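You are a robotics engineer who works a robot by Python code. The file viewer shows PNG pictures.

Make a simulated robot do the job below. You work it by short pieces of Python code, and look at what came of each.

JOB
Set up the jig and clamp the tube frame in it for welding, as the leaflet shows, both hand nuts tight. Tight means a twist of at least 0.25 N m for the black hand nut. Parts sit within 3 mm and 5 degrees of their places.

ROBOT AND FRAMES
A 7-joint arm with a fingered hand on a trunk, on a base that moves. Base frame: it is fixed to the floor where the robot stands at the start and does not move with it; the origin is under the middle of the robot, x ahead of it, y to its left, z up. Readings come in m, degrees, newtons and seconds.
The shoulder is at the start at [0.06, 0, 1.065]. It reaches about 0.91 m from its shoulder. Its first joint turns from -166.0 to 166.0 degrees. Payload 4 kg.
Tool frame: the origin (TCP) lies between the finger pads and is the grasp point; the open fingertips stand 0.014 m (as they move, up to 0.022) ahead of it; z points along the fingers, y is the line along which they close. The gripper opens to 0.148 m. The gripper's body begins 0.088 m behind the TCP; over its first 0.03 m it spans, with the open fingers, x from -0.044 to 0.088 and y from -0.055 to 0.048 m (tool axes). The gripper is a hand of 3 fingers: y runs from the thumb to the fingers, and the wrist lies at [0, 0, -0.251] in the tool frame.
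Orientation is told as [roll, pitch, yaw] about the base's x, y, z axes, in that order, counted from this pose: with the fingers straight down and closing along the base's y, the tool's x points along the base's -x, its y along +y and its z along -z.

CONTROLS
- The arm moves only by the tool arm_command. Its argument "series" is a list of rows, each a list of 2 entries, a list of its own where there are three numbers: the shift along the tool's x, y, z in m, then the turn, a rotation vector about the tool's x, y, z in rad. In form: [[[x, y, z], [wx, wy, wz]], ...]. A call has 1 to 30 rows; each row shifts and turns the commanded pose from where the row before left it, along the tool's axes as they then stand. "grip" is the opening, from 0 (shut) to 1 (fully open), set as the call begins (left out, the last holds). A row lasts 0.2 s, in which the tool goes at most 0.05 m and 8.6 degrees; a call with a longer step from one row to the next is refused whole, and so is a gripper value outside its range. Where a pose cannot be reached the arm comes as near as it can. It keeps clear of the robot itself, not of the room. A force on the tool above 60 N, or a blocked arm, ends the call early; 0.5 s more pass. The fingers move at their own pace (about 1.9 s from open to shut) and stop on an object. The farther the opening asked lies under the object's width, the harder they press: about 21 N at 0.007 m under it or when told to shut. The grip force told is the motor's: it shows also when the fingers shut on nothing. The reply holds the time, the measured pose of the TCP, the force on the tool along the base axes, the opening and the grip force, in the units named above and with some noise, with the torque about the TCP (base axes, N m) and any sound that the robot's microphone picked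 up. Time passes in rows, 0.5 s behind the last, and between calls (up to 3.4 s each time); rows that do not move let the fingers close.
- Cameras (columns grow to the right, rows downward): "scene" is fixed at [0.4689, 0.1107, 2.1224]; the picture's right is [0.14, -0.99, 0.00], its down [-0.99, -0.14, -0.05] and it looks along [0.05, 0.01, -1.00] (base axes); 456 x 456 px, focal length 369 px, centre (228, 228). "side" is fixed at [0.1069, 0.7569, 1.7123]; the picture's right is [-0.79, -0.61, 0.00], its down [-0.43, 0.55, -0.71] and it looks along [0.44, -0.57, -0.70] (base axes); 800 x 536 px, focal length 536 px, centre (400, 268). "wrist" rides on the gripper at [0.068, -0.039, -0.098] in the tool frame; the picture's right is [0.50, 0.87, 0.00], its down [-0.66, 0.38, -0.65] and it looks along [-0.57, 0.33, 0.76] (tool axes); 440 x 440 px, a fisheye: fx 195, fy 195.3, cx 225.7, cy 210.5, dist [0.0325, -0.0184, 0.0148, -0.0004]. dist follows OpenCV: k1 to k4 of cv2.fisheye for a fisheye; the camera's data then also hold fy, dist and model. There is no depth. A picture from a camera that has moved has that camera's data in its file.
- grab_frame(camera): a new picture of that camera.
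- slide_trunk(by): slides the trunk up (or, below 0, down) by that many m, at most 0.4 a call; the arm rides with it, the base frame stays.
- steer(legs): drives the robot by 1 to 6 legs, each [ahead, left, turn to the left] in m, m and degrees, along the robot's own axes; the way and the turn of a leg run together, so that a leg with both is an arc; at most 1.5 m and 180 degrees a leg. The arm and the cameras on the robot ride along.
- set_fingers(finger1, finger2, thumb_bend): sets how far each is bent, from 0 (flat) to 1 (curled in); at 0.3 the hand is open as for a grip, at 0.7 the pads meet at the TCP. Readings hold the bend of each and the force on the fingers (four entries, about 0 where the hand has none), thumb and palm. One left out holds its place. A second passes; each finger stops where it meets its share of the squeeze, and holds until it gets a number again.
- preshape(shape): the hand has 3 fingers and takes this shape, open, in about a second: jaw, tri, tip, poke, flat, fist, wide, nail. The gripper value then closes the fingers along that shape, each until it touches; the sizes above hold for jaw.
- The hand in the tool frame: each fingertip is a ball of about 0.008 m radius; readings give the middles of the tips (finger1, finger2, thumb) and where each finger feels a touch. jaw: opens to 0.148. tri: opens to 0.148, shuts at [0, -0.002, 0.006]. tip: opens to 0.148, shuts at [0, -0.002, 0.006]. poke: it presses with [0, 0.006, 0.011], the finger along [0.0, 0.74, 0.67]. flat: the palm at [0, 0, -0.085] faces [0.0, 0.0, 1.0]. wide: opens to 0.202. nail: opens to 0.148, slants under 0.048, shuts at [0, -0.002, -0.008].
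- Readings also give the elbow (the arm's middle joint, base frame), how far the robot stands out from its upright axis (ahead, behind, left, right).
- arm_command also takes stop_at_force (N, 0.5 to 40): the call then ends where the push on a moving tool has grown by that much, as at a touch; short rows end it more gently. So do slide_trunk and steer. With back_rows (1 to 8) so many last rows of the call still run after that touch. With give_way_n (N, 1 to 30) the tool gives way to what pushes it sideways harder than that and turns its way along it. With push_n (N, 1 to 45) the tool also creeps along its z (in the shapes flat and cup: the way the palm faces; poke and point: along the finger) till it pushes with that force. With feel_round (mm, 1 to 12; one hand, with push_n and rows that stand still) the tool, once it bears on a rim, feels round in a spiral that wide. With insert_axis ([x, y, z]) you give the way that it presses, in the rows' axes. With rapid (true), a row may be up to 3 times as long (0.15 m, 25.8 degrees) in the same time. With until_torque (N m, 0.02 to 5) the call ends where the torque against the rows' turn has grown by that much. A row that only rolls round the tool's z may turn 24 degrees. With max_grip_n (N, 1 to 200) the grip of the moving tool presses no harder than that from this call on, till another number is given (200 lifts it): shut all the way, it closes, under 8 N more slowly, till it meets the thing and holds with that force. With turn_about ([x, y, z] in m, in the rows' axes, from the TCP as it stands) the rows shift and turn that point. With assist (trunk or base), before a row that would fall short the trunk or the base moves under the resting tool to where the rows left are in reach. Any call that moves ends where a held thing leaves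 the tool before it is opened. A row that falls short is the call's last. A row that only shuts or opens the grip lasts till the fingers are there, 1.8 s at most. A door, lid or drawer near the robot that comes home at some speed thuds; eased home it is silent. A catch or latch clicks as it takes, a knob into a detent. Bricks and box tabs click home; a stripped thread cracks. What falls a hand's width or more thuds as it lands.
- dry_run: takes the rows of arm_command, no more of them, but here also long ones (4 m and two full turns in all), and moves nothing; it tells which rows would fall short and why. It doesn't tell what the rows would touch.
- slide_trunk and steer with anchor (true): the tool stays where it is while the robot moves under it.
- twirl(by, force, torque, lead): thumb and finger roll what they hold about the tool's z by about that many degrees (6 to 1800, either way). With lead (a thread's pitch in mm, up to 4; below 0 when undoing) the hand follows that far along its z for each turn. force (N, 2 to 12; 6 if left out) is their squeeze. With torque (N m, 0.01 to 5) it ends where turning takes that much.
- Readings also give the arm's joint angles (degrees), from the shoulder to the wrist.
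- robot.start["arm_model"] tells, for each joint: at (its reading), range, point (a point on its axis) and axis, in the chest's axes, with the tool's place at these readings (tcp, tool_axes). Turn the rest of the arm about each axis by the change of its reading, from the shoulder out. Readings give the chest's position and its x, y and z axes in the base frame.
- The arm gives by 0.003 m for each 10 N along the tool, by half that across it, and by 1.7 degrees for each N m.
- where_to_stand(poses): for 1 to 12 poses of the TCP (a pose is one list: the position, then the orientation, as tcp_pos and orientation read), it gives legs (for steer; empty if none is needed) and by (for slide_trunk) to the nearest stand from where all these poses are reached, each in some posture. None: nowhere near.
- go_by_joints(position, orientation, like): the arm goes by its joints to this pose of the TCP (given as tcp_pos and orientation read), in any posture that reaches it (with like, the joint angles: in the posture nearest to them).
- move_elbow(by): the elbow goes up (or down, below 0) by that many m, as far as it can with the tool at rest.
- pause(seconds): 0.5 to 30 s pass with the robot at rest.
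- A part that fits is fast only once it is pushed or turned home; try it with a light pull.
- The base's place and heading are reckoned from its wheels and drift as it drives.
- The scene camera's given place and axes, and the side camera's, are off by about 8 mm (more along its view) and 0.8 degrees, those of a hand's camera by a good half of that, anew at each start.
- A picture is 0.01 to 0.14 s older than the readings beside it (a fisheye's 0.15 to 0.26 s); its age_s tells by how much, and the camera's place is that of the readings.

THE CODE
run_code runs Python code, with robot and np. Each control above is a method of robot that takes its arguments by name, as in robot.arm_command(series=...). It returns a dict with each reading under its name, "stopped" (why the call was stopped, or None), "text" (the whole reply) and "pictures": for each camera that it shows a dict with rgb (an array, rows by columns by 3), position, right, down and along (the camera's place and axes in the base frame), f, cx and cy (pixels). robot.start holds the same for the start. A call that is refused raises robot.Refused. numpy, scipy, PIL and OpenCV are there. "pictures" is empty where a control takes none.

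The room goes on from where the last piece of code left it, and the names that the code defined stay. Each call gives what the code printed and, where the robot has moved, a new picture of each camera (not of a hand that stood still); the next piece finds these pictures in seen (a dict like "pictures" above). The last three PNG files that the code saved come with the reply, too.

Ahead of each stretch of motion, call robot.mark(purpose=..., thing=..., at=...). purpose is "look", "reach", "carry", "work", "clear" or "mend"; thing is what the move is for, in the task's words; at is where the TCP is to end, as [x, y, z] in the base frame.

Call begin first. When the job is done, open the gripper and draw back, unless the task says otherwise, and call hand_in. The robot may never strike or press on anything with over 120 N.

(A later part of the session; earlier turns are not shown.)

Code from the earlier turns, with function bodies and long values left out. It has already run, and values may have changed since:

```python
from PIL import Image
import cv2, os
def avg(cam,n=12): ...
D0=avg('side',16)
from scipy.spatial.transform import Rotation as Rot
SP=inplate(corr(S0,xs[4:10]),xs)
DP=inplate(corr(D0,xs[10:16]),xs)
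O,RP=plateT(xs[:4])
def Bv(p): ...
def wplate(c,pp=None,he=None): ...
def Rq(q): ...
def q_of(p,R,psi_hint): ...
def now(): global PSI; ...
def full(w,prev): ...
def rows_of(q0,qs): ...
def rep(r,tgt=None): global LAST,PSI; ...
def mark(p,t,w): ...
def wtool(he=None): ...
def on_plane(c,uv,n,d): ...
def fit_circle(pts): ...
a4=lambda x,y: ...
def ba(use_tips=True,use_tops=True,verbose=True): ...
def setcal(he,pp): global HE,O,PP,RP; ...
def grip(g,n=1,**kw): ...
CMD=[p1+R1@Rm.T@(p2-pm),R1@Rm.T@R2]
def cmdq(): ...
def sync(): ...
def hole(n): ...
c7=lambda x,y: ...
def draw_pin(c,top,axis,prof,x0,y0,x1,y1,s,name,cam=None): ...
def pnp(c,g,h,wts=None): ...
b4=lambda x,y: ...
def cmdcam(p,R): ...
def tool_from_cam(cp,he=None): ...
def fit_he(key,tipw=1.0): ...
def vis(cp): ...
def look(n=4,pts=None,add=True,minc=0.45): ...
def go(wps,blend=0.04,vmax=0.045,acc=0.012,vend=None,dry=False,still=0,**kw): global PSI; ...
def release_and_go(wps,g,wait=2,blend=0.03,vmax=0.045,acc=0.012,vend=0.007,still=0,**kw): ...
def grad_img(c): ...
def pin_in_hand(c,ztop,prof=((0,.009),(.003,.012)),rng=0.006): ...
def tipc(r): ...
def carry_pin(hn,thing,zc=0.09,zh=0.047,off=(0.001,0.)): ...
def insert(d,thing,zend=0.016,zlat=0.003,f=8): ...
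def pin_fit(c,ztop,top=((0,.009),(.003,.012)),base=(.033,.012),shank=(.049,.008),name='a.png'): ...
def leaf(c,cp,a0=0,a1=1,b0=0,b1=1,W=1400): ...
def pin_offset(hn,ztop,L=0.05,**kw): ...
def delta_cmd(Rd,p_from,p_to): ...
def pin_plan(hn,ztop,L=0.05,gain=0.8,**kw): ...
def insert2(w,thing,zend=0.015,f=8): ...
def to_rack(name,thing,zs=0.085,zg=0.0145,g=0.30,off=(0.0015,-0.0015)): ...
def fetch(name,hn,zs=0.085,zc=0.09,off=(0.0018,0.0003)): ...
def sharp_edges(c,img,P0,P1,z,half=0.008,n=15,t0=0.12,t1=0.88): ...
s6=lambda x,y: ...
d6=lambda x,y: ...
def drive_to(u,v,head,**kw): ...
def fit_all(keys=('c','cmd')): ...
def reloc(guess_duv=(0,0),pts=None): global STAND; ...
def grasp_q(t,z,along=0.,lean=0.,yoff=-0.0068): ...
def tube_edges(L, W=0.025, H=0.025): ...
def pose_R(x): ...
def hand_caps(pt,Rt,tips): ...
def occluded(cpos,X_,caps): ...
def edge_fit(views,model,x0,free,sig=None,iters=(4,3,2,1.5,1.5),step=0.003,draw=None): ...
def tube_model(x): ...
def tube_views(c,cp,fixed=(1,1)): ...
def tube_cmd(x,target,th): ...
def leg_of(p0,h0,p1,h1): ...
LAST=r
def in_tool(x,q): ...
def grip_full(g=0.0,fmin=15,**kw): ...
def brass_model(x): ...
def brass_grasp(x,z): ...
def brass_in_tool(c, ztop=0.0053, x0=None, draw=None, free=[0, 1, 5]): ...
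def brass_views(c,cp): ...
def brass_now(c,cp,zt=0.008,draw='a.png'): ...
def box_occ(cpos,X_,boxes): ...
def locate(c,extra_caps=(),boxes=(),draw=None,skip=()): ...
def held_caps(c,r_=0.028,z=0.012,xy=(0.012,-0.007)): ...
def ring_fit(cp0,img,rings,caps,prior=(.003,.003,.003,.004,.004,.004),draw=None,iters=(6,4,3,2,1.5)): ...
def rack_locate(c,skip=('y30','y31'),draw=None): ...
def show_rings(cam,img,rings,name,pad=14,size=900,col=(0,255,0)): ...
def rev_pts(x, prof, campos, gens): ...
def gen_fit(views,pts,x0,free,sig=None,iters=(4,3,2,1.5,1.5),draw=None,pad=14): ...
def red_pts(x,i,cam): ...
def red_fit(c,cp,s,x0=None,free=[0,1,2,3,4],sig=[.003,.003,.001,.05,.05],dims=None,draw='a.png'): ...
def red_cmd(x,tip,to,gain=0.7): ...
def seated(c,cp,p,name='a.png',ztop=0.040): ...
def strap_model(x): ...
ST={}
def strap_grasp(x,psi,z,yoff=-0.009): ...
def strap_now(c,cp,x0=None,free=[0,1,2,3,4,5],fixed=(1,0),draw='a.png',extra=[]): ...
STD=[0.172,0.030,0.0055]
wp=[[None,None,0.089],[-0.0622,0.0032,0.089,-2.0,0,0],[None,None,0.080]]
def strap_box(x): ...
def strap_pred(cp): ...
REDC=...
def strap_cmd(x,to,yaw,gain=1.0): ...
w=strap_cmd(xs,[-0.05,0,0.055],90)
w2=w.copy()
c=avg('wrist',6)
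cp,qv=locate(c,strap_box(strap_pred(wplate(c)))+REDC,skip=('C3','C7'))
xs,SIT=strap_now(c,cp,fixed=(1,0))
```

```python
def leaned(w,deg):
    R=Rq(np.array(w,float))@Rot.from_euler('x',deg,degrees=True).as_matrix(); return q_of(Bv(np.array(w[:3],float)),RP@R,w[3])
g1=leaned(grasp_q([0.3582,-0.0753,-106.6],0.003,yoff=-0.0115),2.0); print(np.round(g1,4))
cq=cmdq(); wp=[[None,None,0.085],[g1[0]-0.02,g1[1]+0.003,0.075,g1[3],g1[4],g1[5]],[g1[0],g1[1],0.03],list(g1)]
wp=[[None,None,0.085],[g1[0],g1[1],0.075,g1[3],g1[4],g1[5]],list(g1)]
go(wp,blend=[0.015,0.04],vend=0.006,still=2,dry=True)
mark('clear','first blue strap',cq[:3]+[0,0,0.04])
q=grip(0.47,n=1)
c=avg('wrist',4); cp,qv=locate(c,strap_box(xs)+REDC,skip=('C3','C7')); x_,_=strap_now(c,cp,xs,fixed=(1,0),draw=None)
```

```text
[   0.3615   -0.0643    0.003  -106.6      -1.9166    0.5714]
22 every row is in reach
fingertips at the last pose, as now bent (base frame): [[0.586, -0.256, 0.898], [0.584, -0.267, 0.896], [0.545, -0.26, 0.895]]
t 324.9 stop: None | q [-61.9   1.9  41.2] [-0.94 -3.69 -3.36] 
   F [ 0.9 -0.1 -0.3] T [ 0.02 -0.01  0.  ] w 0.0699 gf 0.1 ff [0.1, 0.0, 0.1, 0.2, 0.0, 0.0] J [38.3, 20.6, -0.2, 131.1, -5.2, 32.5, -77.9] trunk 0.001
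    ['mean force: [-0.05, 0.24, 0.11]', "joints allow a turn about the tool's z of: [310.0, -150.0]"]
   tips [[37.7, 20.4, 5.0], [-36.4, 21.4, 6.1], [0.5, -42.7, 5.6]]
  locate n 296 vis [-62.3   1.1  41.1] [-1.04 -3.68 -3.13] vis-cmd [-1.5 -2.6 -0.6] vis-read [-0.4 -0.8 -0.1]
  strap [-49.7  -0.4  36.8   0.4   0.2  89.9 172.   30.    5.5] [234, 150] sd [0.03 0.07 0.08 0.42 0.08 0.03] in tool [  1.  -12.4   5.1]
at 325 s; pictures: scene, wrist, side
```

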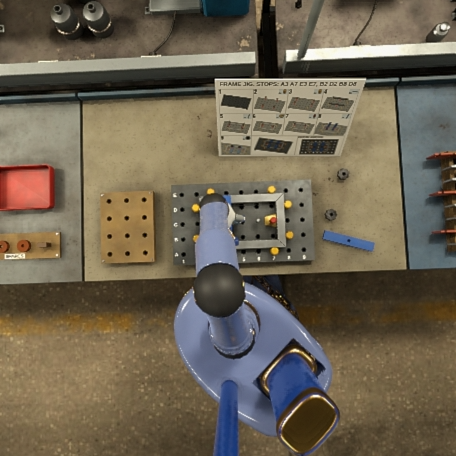

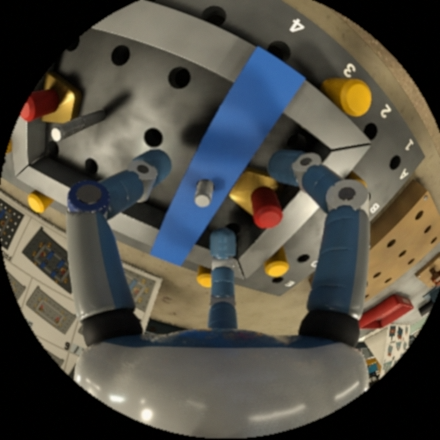

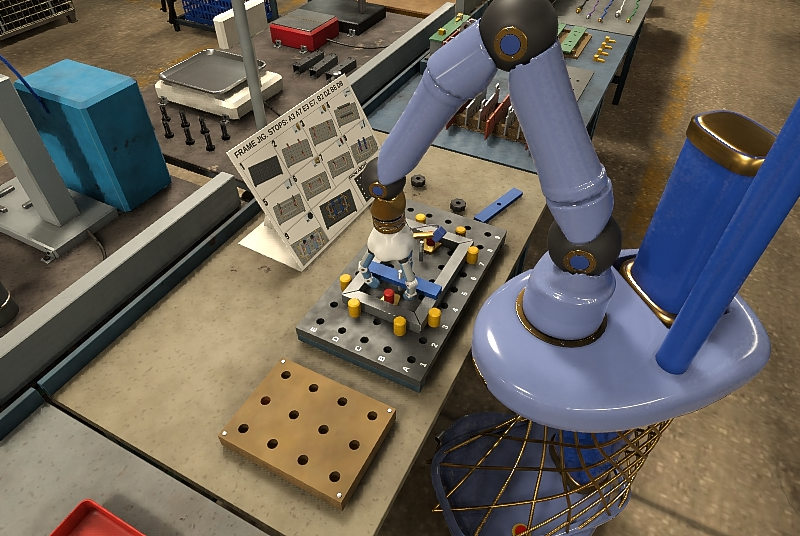

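```python
mark('reach','second blue strap',[g1[0],g1[1],-0.024])
r=go(wp,blend=[0.015,0.04],vend=0.006,still=2)
c=avg('wrist',6); cp=wplate(c); x0=ST['s1'].copy(); x0[6:]=STD
xs,SIT=strap_now(c,cp,x0,free=[0,1,2,5],fixed=(0,0))
```

```text
t 329.4 stop: None | q [360.2 -66.1  -0.1] [-106.52   -1.82    0.67] | err [-1.3 -1.9 -3.1] [0.08 0.09 0.1 ]
   F [-0.1  0.3  1. ] T [-0.01  0.    0.03] w 0.0699 gf 0.0 ff [0.1, 0.0, 0.0, 0.0, 0.0, 0.1] J [83.4, 44.5, -25.0, 100.3, 24.2, 42.3, -59.1] trunk 0.001
    ['mean force: [-0.12, 0.12, -0.45]', "joints allow a turn about the tool's z of: [260.0, -180.0]"]
  strap [359.3 -75.3 -29.9   0.    0.  -16.5 172.   30.    5.5] [232] sd [0.06 0.03 0.11 0.04] in tool [-1.8 -8.  30.1]
at 329 s; pictures: scene, wrist, side, a.png
```

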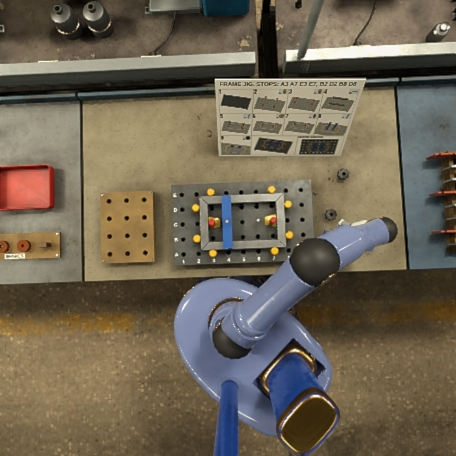

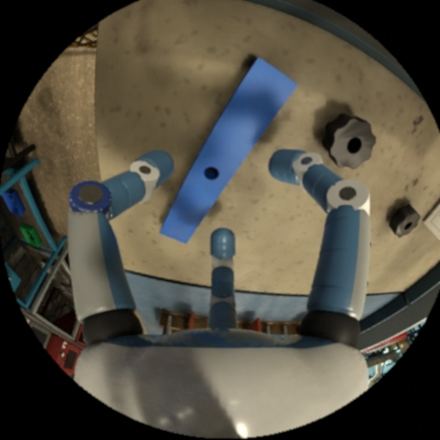

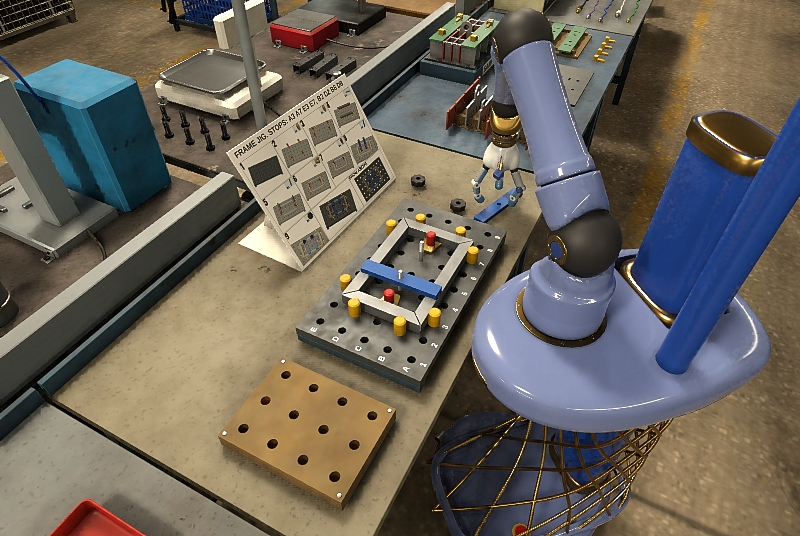

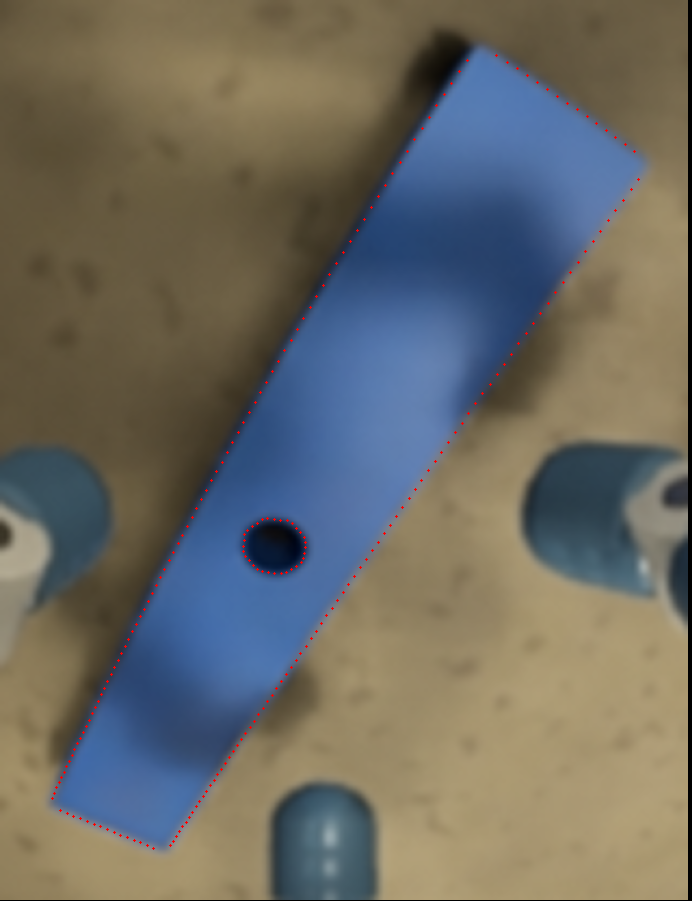

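```python
g=np.array(grasp_q([xs[0],xs[1],xs[5]-90],0,yoff=-0.011)); w=cmdq(); m=now(); w[:2]+=g[:2]-m[:2]; w[2]=-0.0235; print(np.round(w,4))
mark('reach','second blue strap',w[:3])
r=go([[w[0],w[1],-0.008],list(w)],blend=0.003,vmax=0.006,acc=0.003,vend=0.0015,stop_at_force=2.5)
c=avg('wrist',4); cp=wplate(c); xs,SIT=strap_now(c,cp,xs,free=[0,1,2,5],fixed=(0,0),draw=None)
```

```text
[   0.3637   -0.0629   -0.0235 -106.6      -1.9166    0.5714]
t 331.4 stop: stopped in row 7: the force on the tool  | q [361.  -64.2 -22.3] [-106.47   -1.76    0.81] | err [-2.7 -1.4  1.2] [0.13 0.15 0.24]
   F [ 0.1 -0.8  2. ] T [ 0.05 -0.1   0.03] w 0.0695 gf 0.0 ff [0.0, 1.9, 0.0, 0.0, 0.1, 0.0] J [84.5, 47.2, -23.6, 99.8, 25.3, 39.8, -59.9] trunk 0.001
    ['touch: [-, [-0.0334, 0.0251, 0.015], -]', "joints allow a turn about the tool's z of: [260.0, -180.0]", '']
  strap [358.7 -74.  -28.4   0.    0.  -16.6 172.   30.    5.5] [231] sd [0.05 0.03 0.1  0.03] in tool [-0.6 -9.8  6.4]
at 331 s; pictures: scene, wrist, side
```

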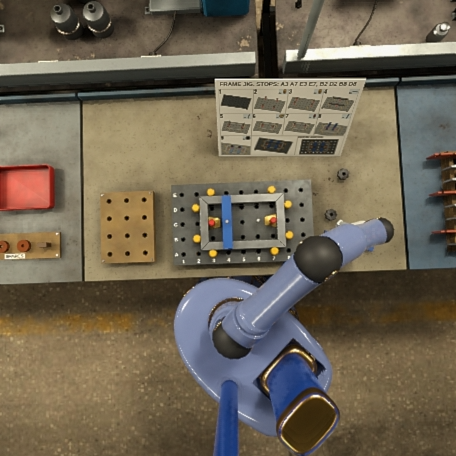

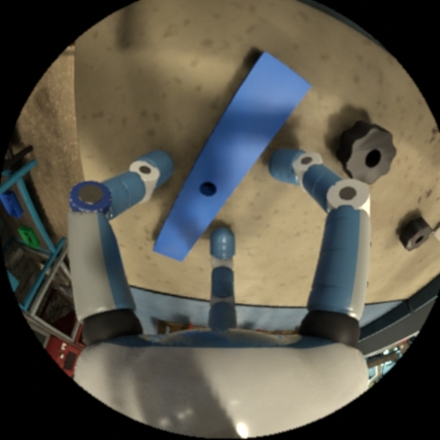

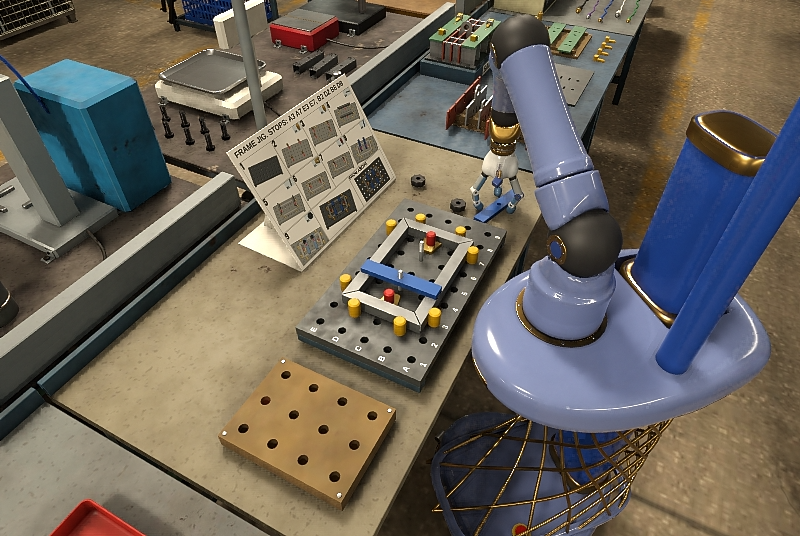

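```python
q0=cmdq(); w=q0.copy(); Rt=Rq(q0); w[:3]+=Rt@np.array([-0.0004,0.0008,0]); w[2]-=0.0023
qs=np.array([q0+(w-q0)*t for t in(.05,.1,.15,.25,.35,.5,.65,.8,.9,1.0)])
mark('reach','second blue strap',w[:3])
r=robot.arm_command(series=rows_of(q0,qs),grip=0.0,max_grip_n=30); CMD[0],CMD[1]=Bv(w[:3]),RP@Rq(w); rep(r,w); print(np.round(np.array(LAST['fingertips'])*1000,1))
for i in range(3):
    if LAST['finger forces'][4]>=17: break
    r=robot.pause(seconds=0.6); rep(r,cmdq()); print(np.round(np.array(LAST['fingertips'])*1000,1))
c=avg('wrist',4); cp=wplate(c); xs,SIT=strap_now(c,cp,xs,fixed=(0,0))
```

```text
t 335.2 stop: None | q [362.4 -63.8 -23. ] [-106.58   -2.04    0.75] | err [-1.9 -1.6  1.6] [ 0.02 -0.13  0.18]
   F [ 0.6 -1.   1.6] T [-0.12  0.03  0.  ] w 0.0322 gf 20.9 ff [14.8, 17.8, 0.1, 0.1, 21.4, 0.0] J [84.4, 47.6, -23.7, 99.4, 25.2, 40.2, -59.5] trunk 0.001
    ['touch: [[0.0056, 0.0048, 0.0042], [-0.0016, 0.0051, 0.0041], [-0.0003, -0.0272, 0.0051]]', "joints allow a turn about the tool's z of: [260.0, -180.0]"]
[[  7.4   8.    2.1]
 [ -3.9   8.    3.4]
 [  0.5 -31.6   5.9]]
  strap [357.7 -74.6 -27.9   0.4   0.2 -16.6 172.   30.    5.5] [198] sd [0.06 0.03 0.1  0.5  0.09 0.04] in tool [  1.4 -11.5   5.3]
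at 335 s; pictures: scene, wrist, side, a.png
```

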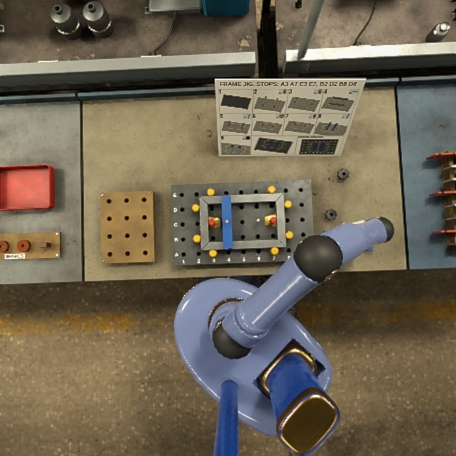

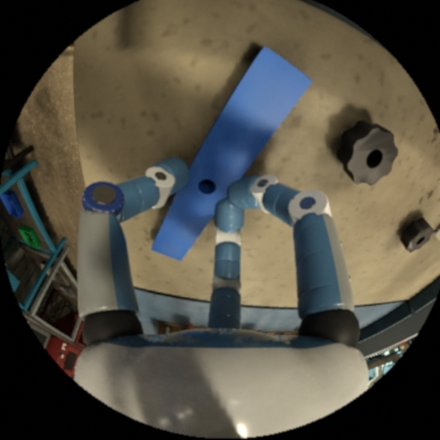

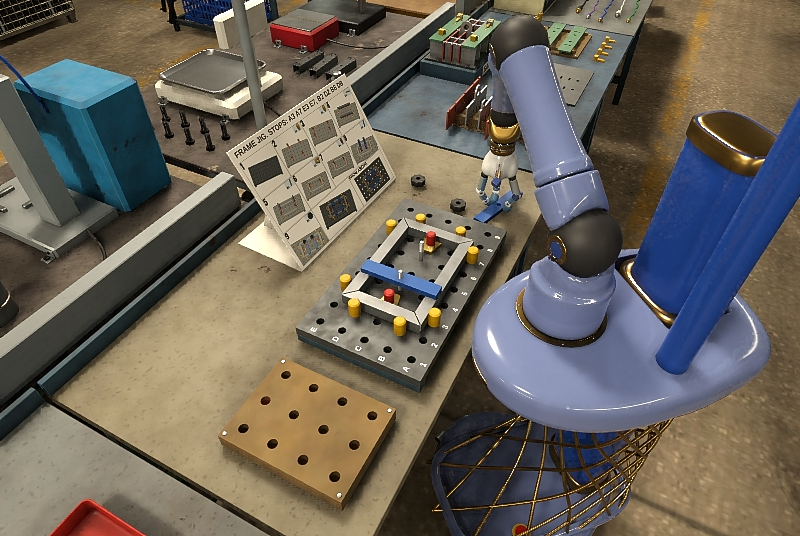

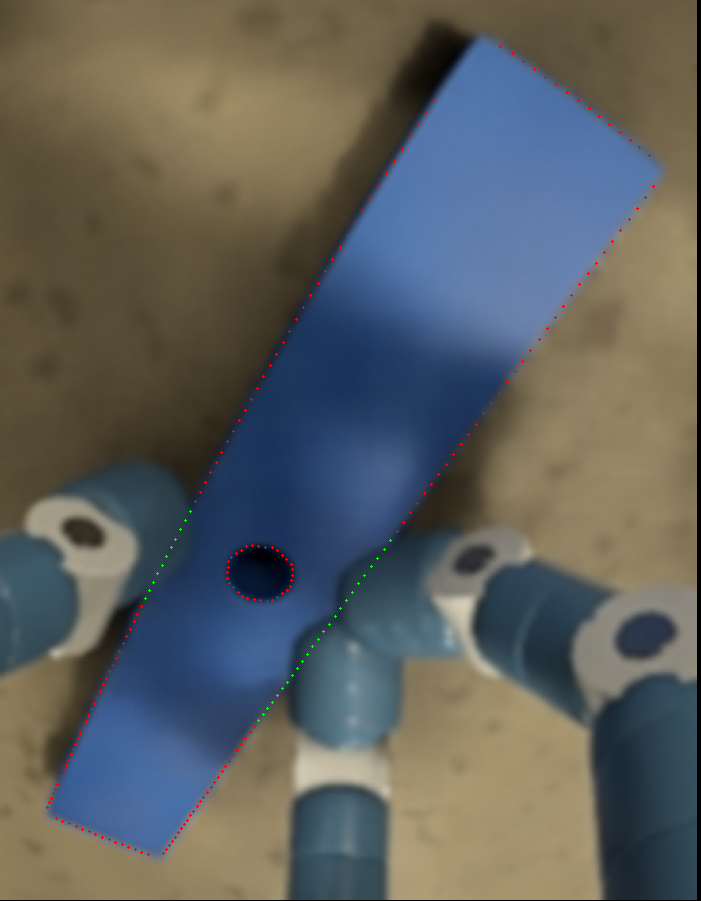

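```python
def leaned2(w,rx,ry):
    R=Rq(np.array(w,float))@Rot.from_rotvec(np.radians([rx,ry,0])).as_matrix(); return q_of(Bv(np.array(w[:3],float)),RP@R,w[3])
h=leaned2([0.0625,0.0005,0.080,-180,0,0],3.0,2.0); print(np.round(h,4))
wp=[[None,None,0.089],[h[0],h[1],0.089,h[3],h[4],h[5]],list(h)]
go(wp,blend=[0.06,0.008],vmax=0.032,acc=0.005,vend=0.004,still=2,dry=True)
mark('carry','second blue strap',[0.0618,0,0.042])
r=go(wp,blend=[0.06,0.008],vmax=0.032,acc=0.005,vend=0.004,still=2)
S1=strap_box(np.array([-0.05,0,0.037,0,0,90]))
c=avg('wrist',6); cp,qv=locate(c,strap_box(strap_pred(wplate(c)))+REDC+S1,skip=('C3','C7'),draw='b.png'); xs,SIT=strap_now(c,cp,fixed=(1,0))
```

```text
[   0.0625    0.0005    0.08   -180.        2.        3.    ]
25 every row is in reach
fingertips at the last pose, as now bent (base frame): [[0.598, 0.036, 0.976], [0.586, 0.034, 0.975], [0.583, 0.074, 0.974]]
t 340.3 stop: None | q [60.9 -0.3 80.5] [-179.83    1.95    3.01] | err [-1.6 -0.8  0.5] [ 0.17 -0.05  0.01]
   F [ 0.   0.8 -5. ] T [-0.05 -0.03 -0.03] w 0.0319 gf 20.2 ff [0.0, 22.1, 0.0, 0.0, 21.4, 0.1] J [26.4, 17.6, -42.9, 131.7, 25.9, 37.5, 46.2] trunk 0.001
    ['mean force: [0.34, -0.07, -4.86]', 'touch: [-, [-0.0011, 0.005, 0.0047], [0.0003, -0.0265, 0.0047]]', "joints allow a turn about the tool's z of: [160.0, -240.0]"]
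  locate n 344 vis [59.9 -0.2 80.5] [-179.89    1.91    2.98] vis-cmd [-2.6 -0.7  0.5] vis-read [-1.   0.1  0. ]
  strap [ 47.9   1.8  75.1   0.7  -1.6 -88.8 172.   30.    5.5] [194, 159] sd [0.04 0.09 0.1  0.42 0.09 0.05] in tool [  1.8 -11.7   6. ]
at 340 s; pictures: scene, wrist, side, b.png, a.png
```

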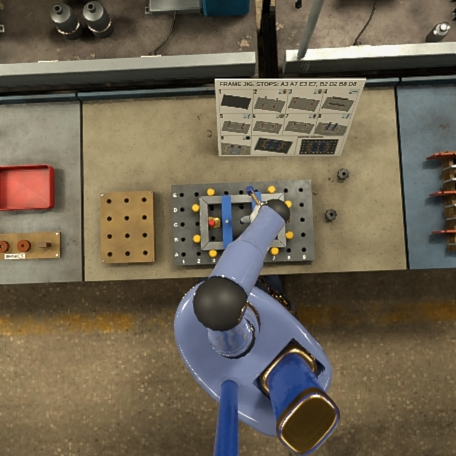

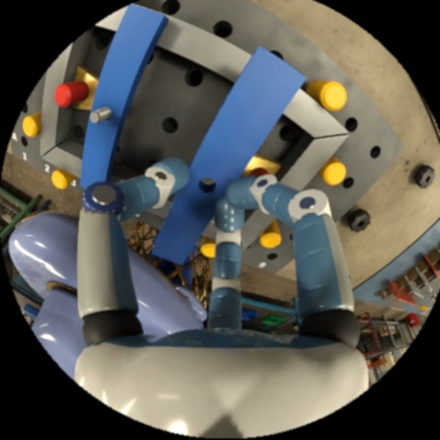

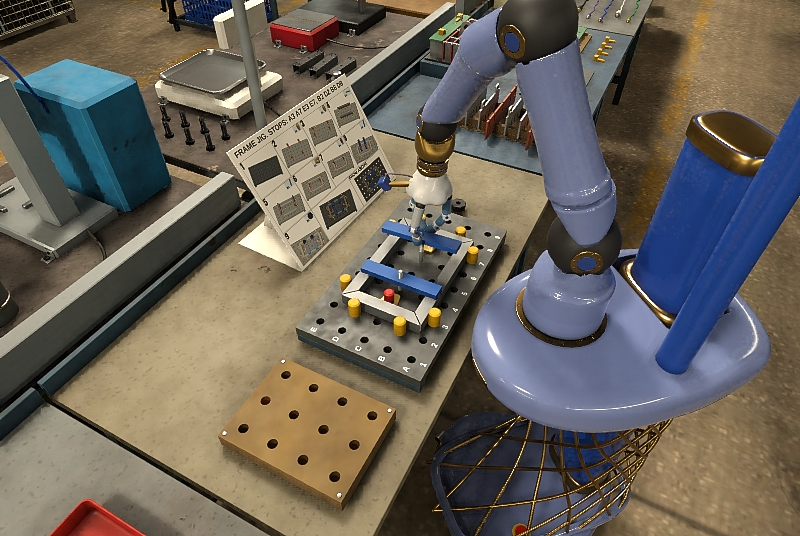

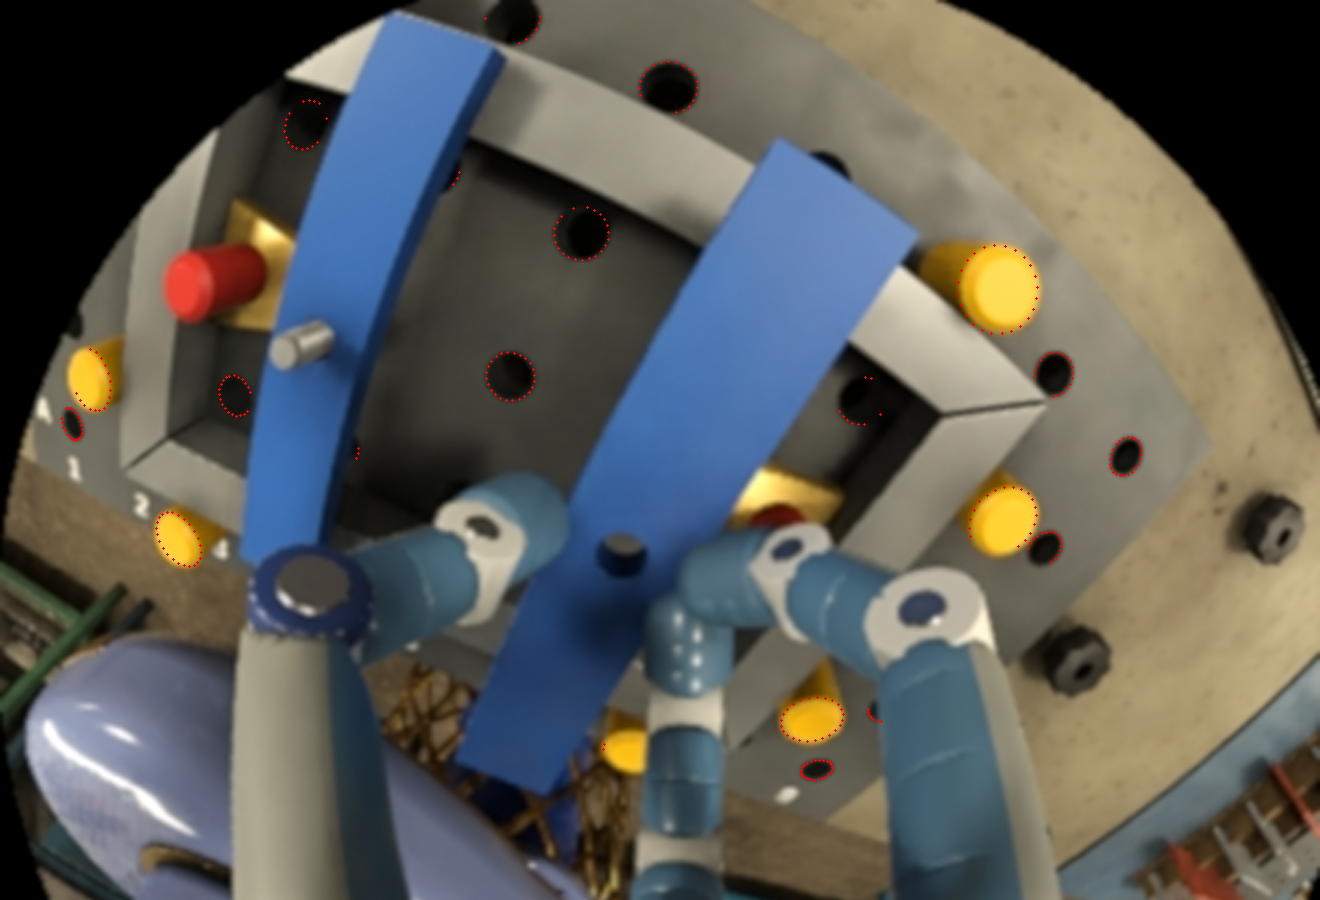

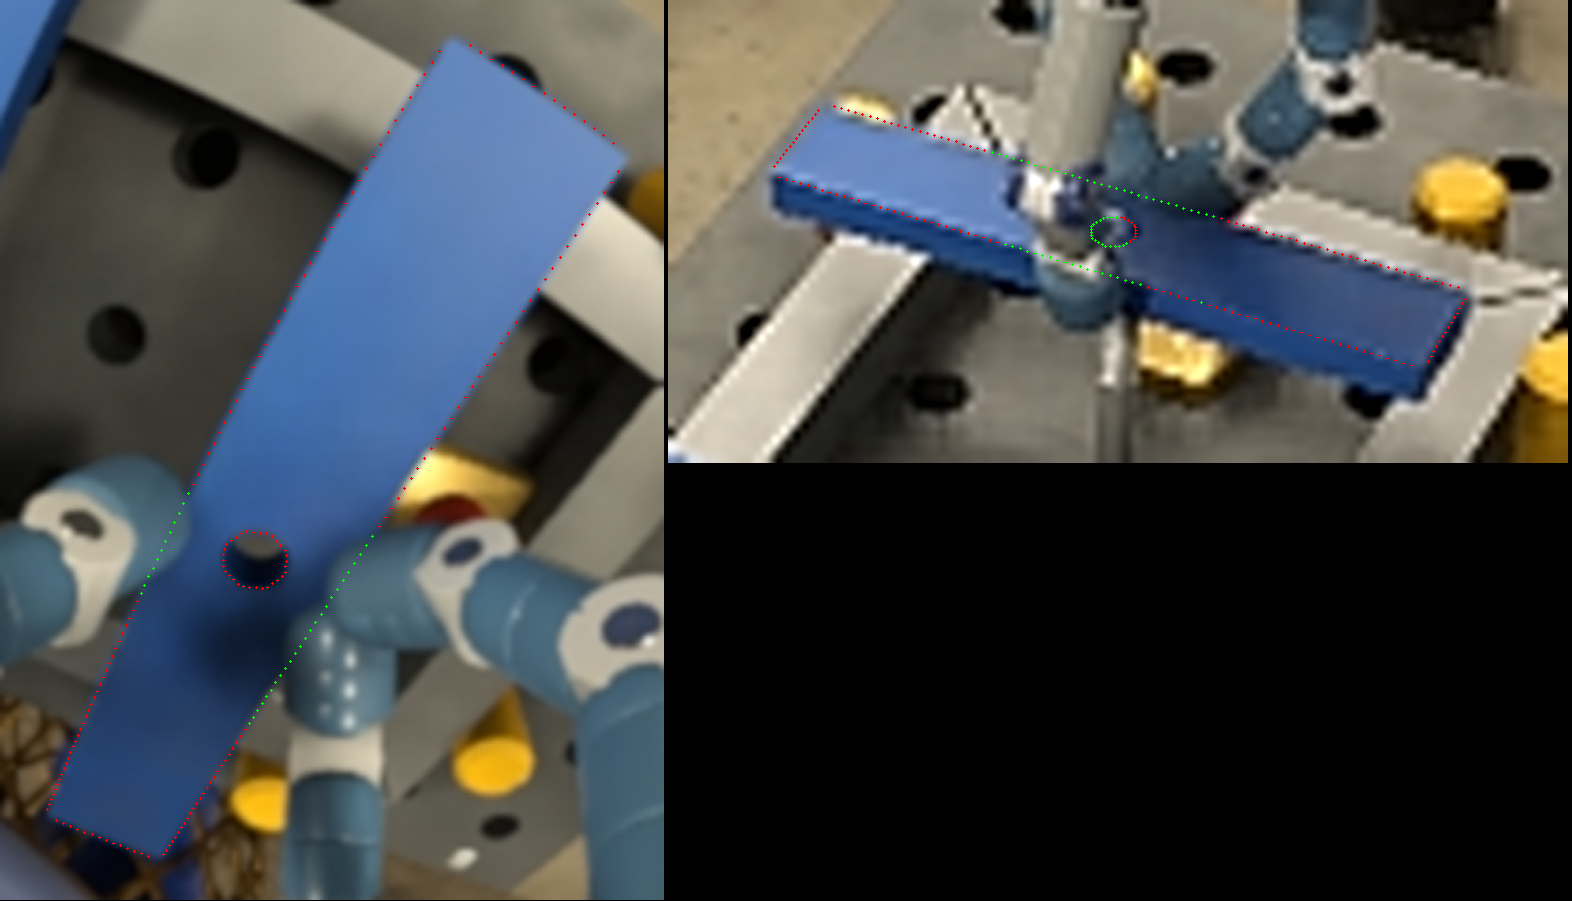

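```python
w=strap_cmd(xs,[0.05,0,0.0568],-90,0.9)
mark('carry','second blue strap',[0.0618,0,0.042])
r=go([list(w)],vmax=0.003,acc=0.002,vend=0.002,still=2)
c=avg('wrist',6); cp,qv=locate(c,strap_box(strap_pred(wplate(c)))+REDC+S1,skip=('C3','C7')); xs,SIT=strap_now(c,cp,fixed=(1,0),draw=None); w=strap_cmd(xs,[0.05,0,0.055],-90)
```

```text
hole bottom [48.   1.5 63.1] move [ 2.1 -2.2 -6.5] [-181.1    3.5    3.6]
t 341.8 stop: None | q [64.  -4.6 74. ] [-180.72    3.31    3.61] | err [-0.6 -2.9  0.5] [ 0.35 -0.15  0.06]
   F [-0.2  0.2 -3.8] T [ 0.   -0.04  0.  ] w 0.0315 gf 21.2 ff [0.0, 22.6, 0.0, 0.1, 21.9, 0.0] J [28.7, 17.6, -41.6, 133.2, 29.1, 35.3, 43.0] trunk 0.001
    ['mean force: [0.13, 0.02, -4.73]', 'touch: [-, [-0.0011, 0.006, 0.003], [-0.0004, -0.0268, 0.005]]', "joints allow a turn about the tool's z of: [160.0, -300.0]"]
  locate n 353 vis [62.1 -1.9 74. ] [-180.85    3.41    3.61] vis-cmd [-2.5 -0.2  0.5] vis-read [-1.9  2.7  0. ]
  strap [ 50.    0.5  68.8   0.5  -0.3 -89.8 172.   30.    5.5] [197, 159] sd [0.04 0.09 0.1  0.44 0.1  0.05] in tool [  1.9 -11.7   6. ]
  hole bottom [50.1  0.4 56.8] move [-0.  -0.5 -1.9] [-181.3    3.7    4.1]
at 342 s; pictures: scene, wrist, side
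```

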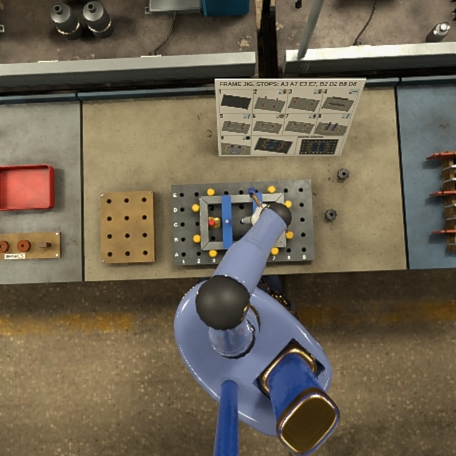

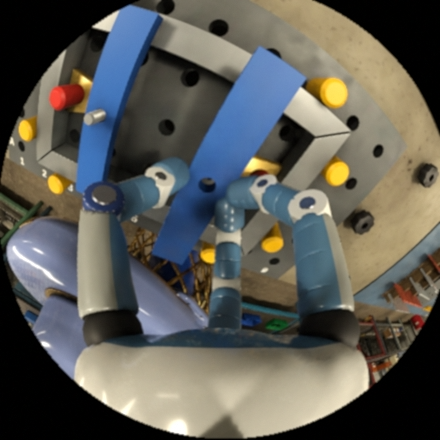

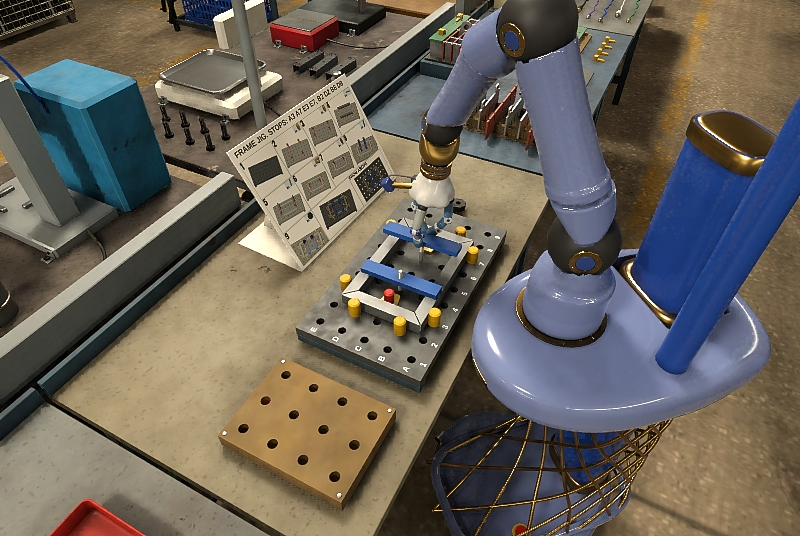

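```python
w2=w.copy(); w2[2]-=0.0315
mark('carry','second blue strap',w2[:3])
r=go([list(w),list(w2)],blend=0.0005,vmax=0.004,acc=0.002,vend=0.0015,stop_at_force=5)
c=avg('wrist',6); cp,qv=locate(c,strap_box(strap_pred(wplate(c)))+REDC+S1,skip=('C3','C7')); xs,SIT=strap_now(c,cp,fixed=(1,0))
```

```text
t 344.3 stop: None | q [63.5 -3.  42.9] [-181.35    3.96    3.96] | err [-1.2 -0.8  2.9] [-0.07  0.23 -0.09]
   F [ 1.4  0.9 -0.4] T [ 0.   -0.05 -0.05] w 0.0319 gf 20.6 ff [0.0, 23.9, 0.0, 0.0, 23.6, 0.0] J [34.4, 22.3, -36.1, 134.6, 37.7, 30.5, 34.8] trunk 0.001
    ['touch: [-, [-0.0019, 0.0036, 0.0048], [0.0012, -0.0275, 0.0064]]', "joints allow a turn about the tool's z of: [160.0, -300.0]"]
  locate n 285 vis [62.5 -2.8 42.7] [-181.36    3.88    3.83] vis-cmd [-2.1 -0.6  2.7] vis-read [-1.   0.2 -0.2]
  strap [ 50.1  -0.4  37.6  -0.2  -0.1 -90.9 172.   30.    5.5] [198, 161] sd [0.04 0.09 0.11 0.44 0.11 0.04] in tool [  1.7 -12.1   6.1]
at 344 s; pictures: scene, wrist, side, a.png
```

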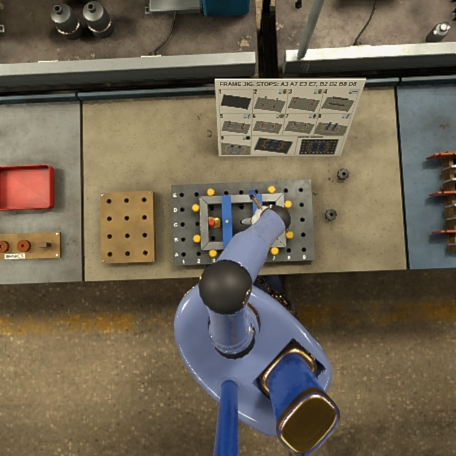

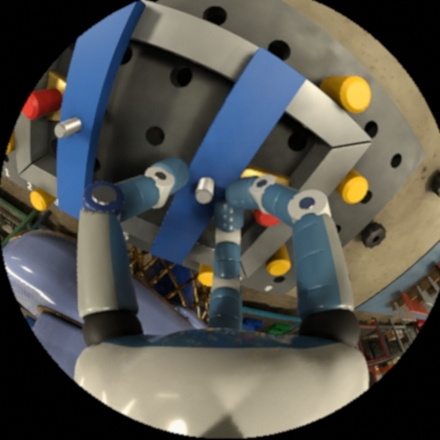

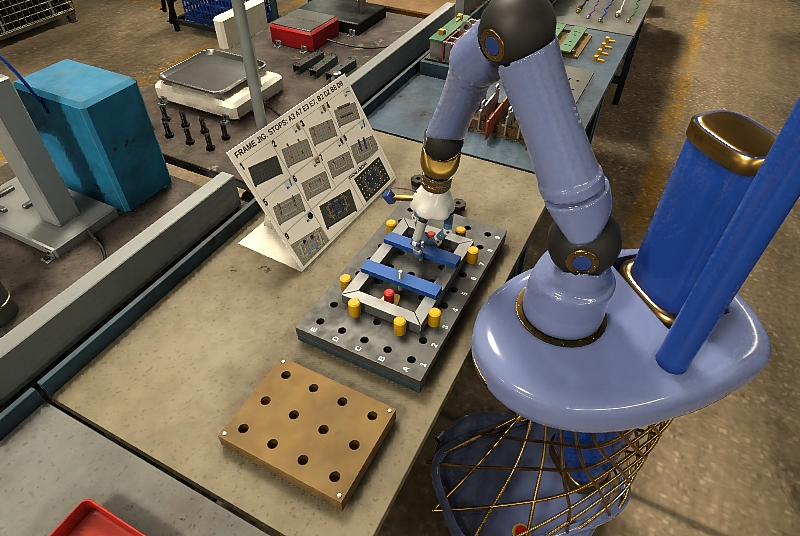

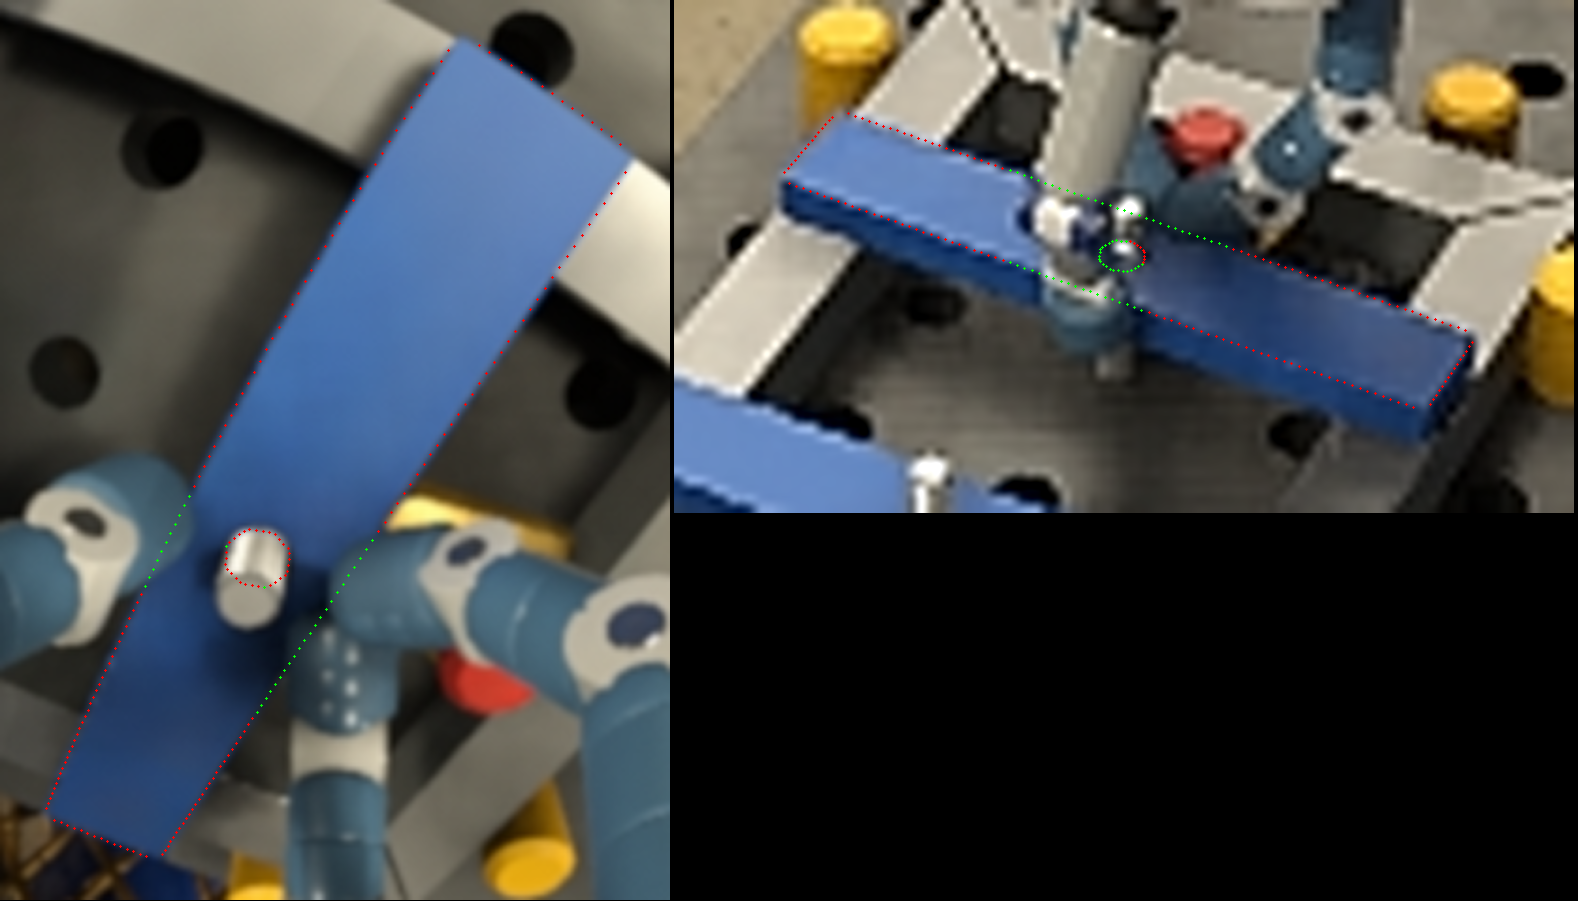

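```python
mark('clear','second blue strap',cmdq()[:3]+[0,0,0.04])
q=grip(0.47,n=1)
c=avg('wrist',6); cp,qv=locate(c,strap_box(xs)+REDC+S1,skip=('C3','C7')); x_,_=strap_now(c,cp,xs,fixed=(1,0),draw=None)
s=avg('side',10); sc=avg('scene',10)
N1=np.array([0.3023,0.0157]); N2=np.array([0.3517,0.1527]); ims=[]
for N in(N1,N2):
    R_=[(*N,-0.0175,0.020),(*N,-0.040,0.012)]
    row=[show_rings(cam,img,R_,None,pad=8,size=500) for cam,img in[(DP,D0['rgb']),(SP,sc['rgb'])]]
    row=[cv2.resize(i,(500,500)) for i in row]; ims.append(np.hstack(row))
Image.fromarray(np.vstack(ims)).save('a.png')
```

```text
t 346.4 stop: None | q [64.  -2.6 43.4] [-181.37    3.89    4.05] 
   F [-0.2  0.5 -0.3] T [-0.01 -0.05 -0.01] w 0.0709 gf 0.0 ff [0.0, 0.0, 0.1, 0.1, 0.0, 0.0] J [34.5, 22.2, -36.1, 134.5, 37.8, 30.7, 34.8] trunk 0.001
    ['mean force: [-0.11, 0.06, -0.36]', "joints allow a turn about the tool's z of: [160.0, -300.0]"]
   tips [[35.4, 21.0, 6.1], [-36.4, 22.2, 6.5], [0.4, -45.0, 5.4]]
  locate n 269 vis [62.6 -2.6 42.7] [-181.35    3.9     3.98] vis-cmd [-2.1 -0.4  2.7] vis-read [-1.4 -0.  -0.7]
  strap [ 49.8  -0.3  37.2   1.   -0.1 -90.9 172.   30.    5.5] [227, 184] sd [0.03 0.1  0.1  0.41 0.1  0.03] in tool [  1.7 -12.5   6.5]
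at 346 s; pictures: scene, wrist, side, a.png
```

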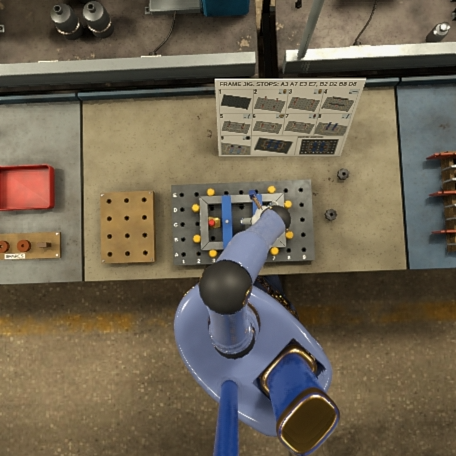

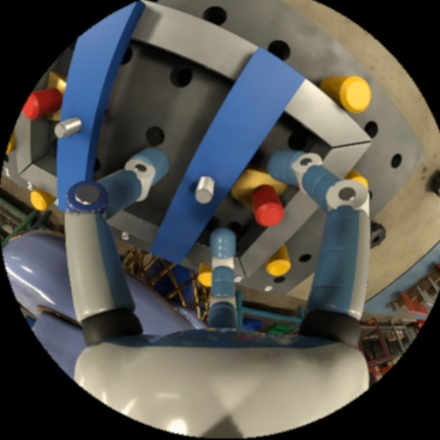

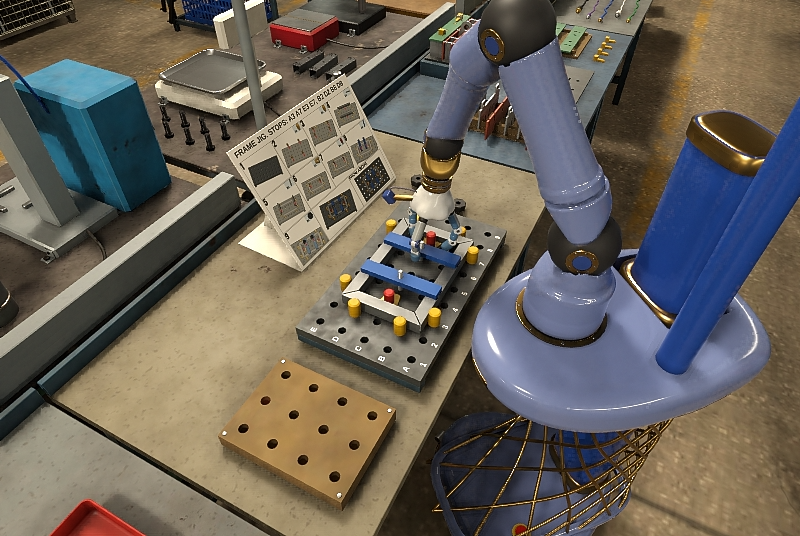

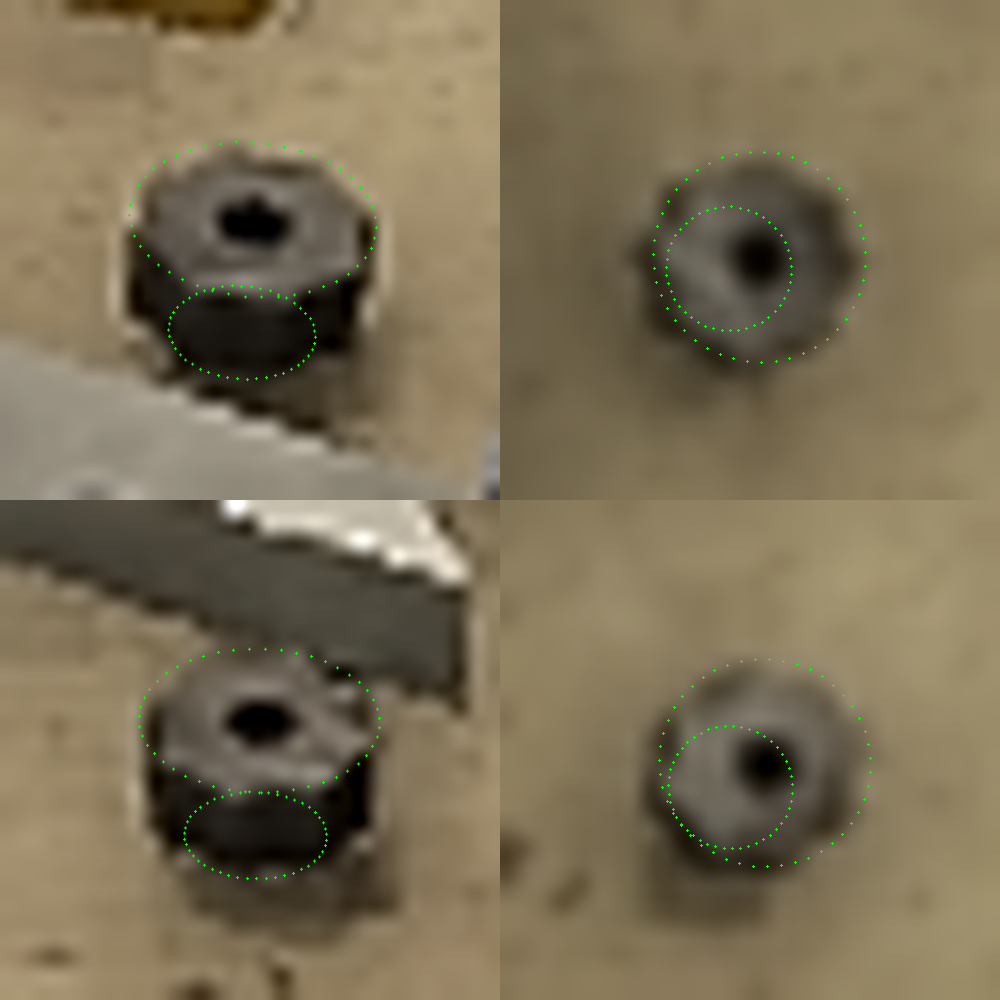

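```python
w=[N1[0]+0.001,N1[1]+0.0015,0.012,-60,0,0]
wp=[[None,None,0.088],[w[0],w[1],0.08,-75,0,0],w]
go(wp,blend=[0.015,0.04],vend=0.006,still=2,dry=True)
mark('reach','first black hand nut',[N1[0],N1[1],-0.019])
r=go(wp,blend=[0.015,0.04],vend=0.006,still=2,grip=0.42)
c=avg('wrist',8); cp=wplate(c)
show_rings(cp,c['rgb'],[(*N1,-0.018,0.020),(*N1,-0.018,0.005),(*N1,-0.040,0.012)],'a.png')
```

```text
23 every row is in reach
fingertips at the last pose, as now bent (base frame): [[0.64, -0.151, 0.904], [0.688, -0.206, 0.904], [0.613, -0.221, 0.904]]
t 351.1 stop: None | q [302.6  15.6  11.2] [-59.83  -0.35   0.28] | err [-0.7 -1.6 -0.8] [ 0.17 -0.35  0.28]
   F [0.1 0.4 0.4] T [-0.   -0.02  0.  ] w 0.0613 gf 0.1 ff [0.1, 0.1, 0.0, 0.0, 0.0, 0.0] J [79.9, 41.0, -14.2, 100.6, 14.2, 40.5, -86.8] trunk 0.001
    ['mean force: [0.1, 0.01, -0.19]', "joints allow a turn about the tool's z of: [290.0, -140.0]"]
at 351 s; pictures: scene, wrist, side, a.png
```

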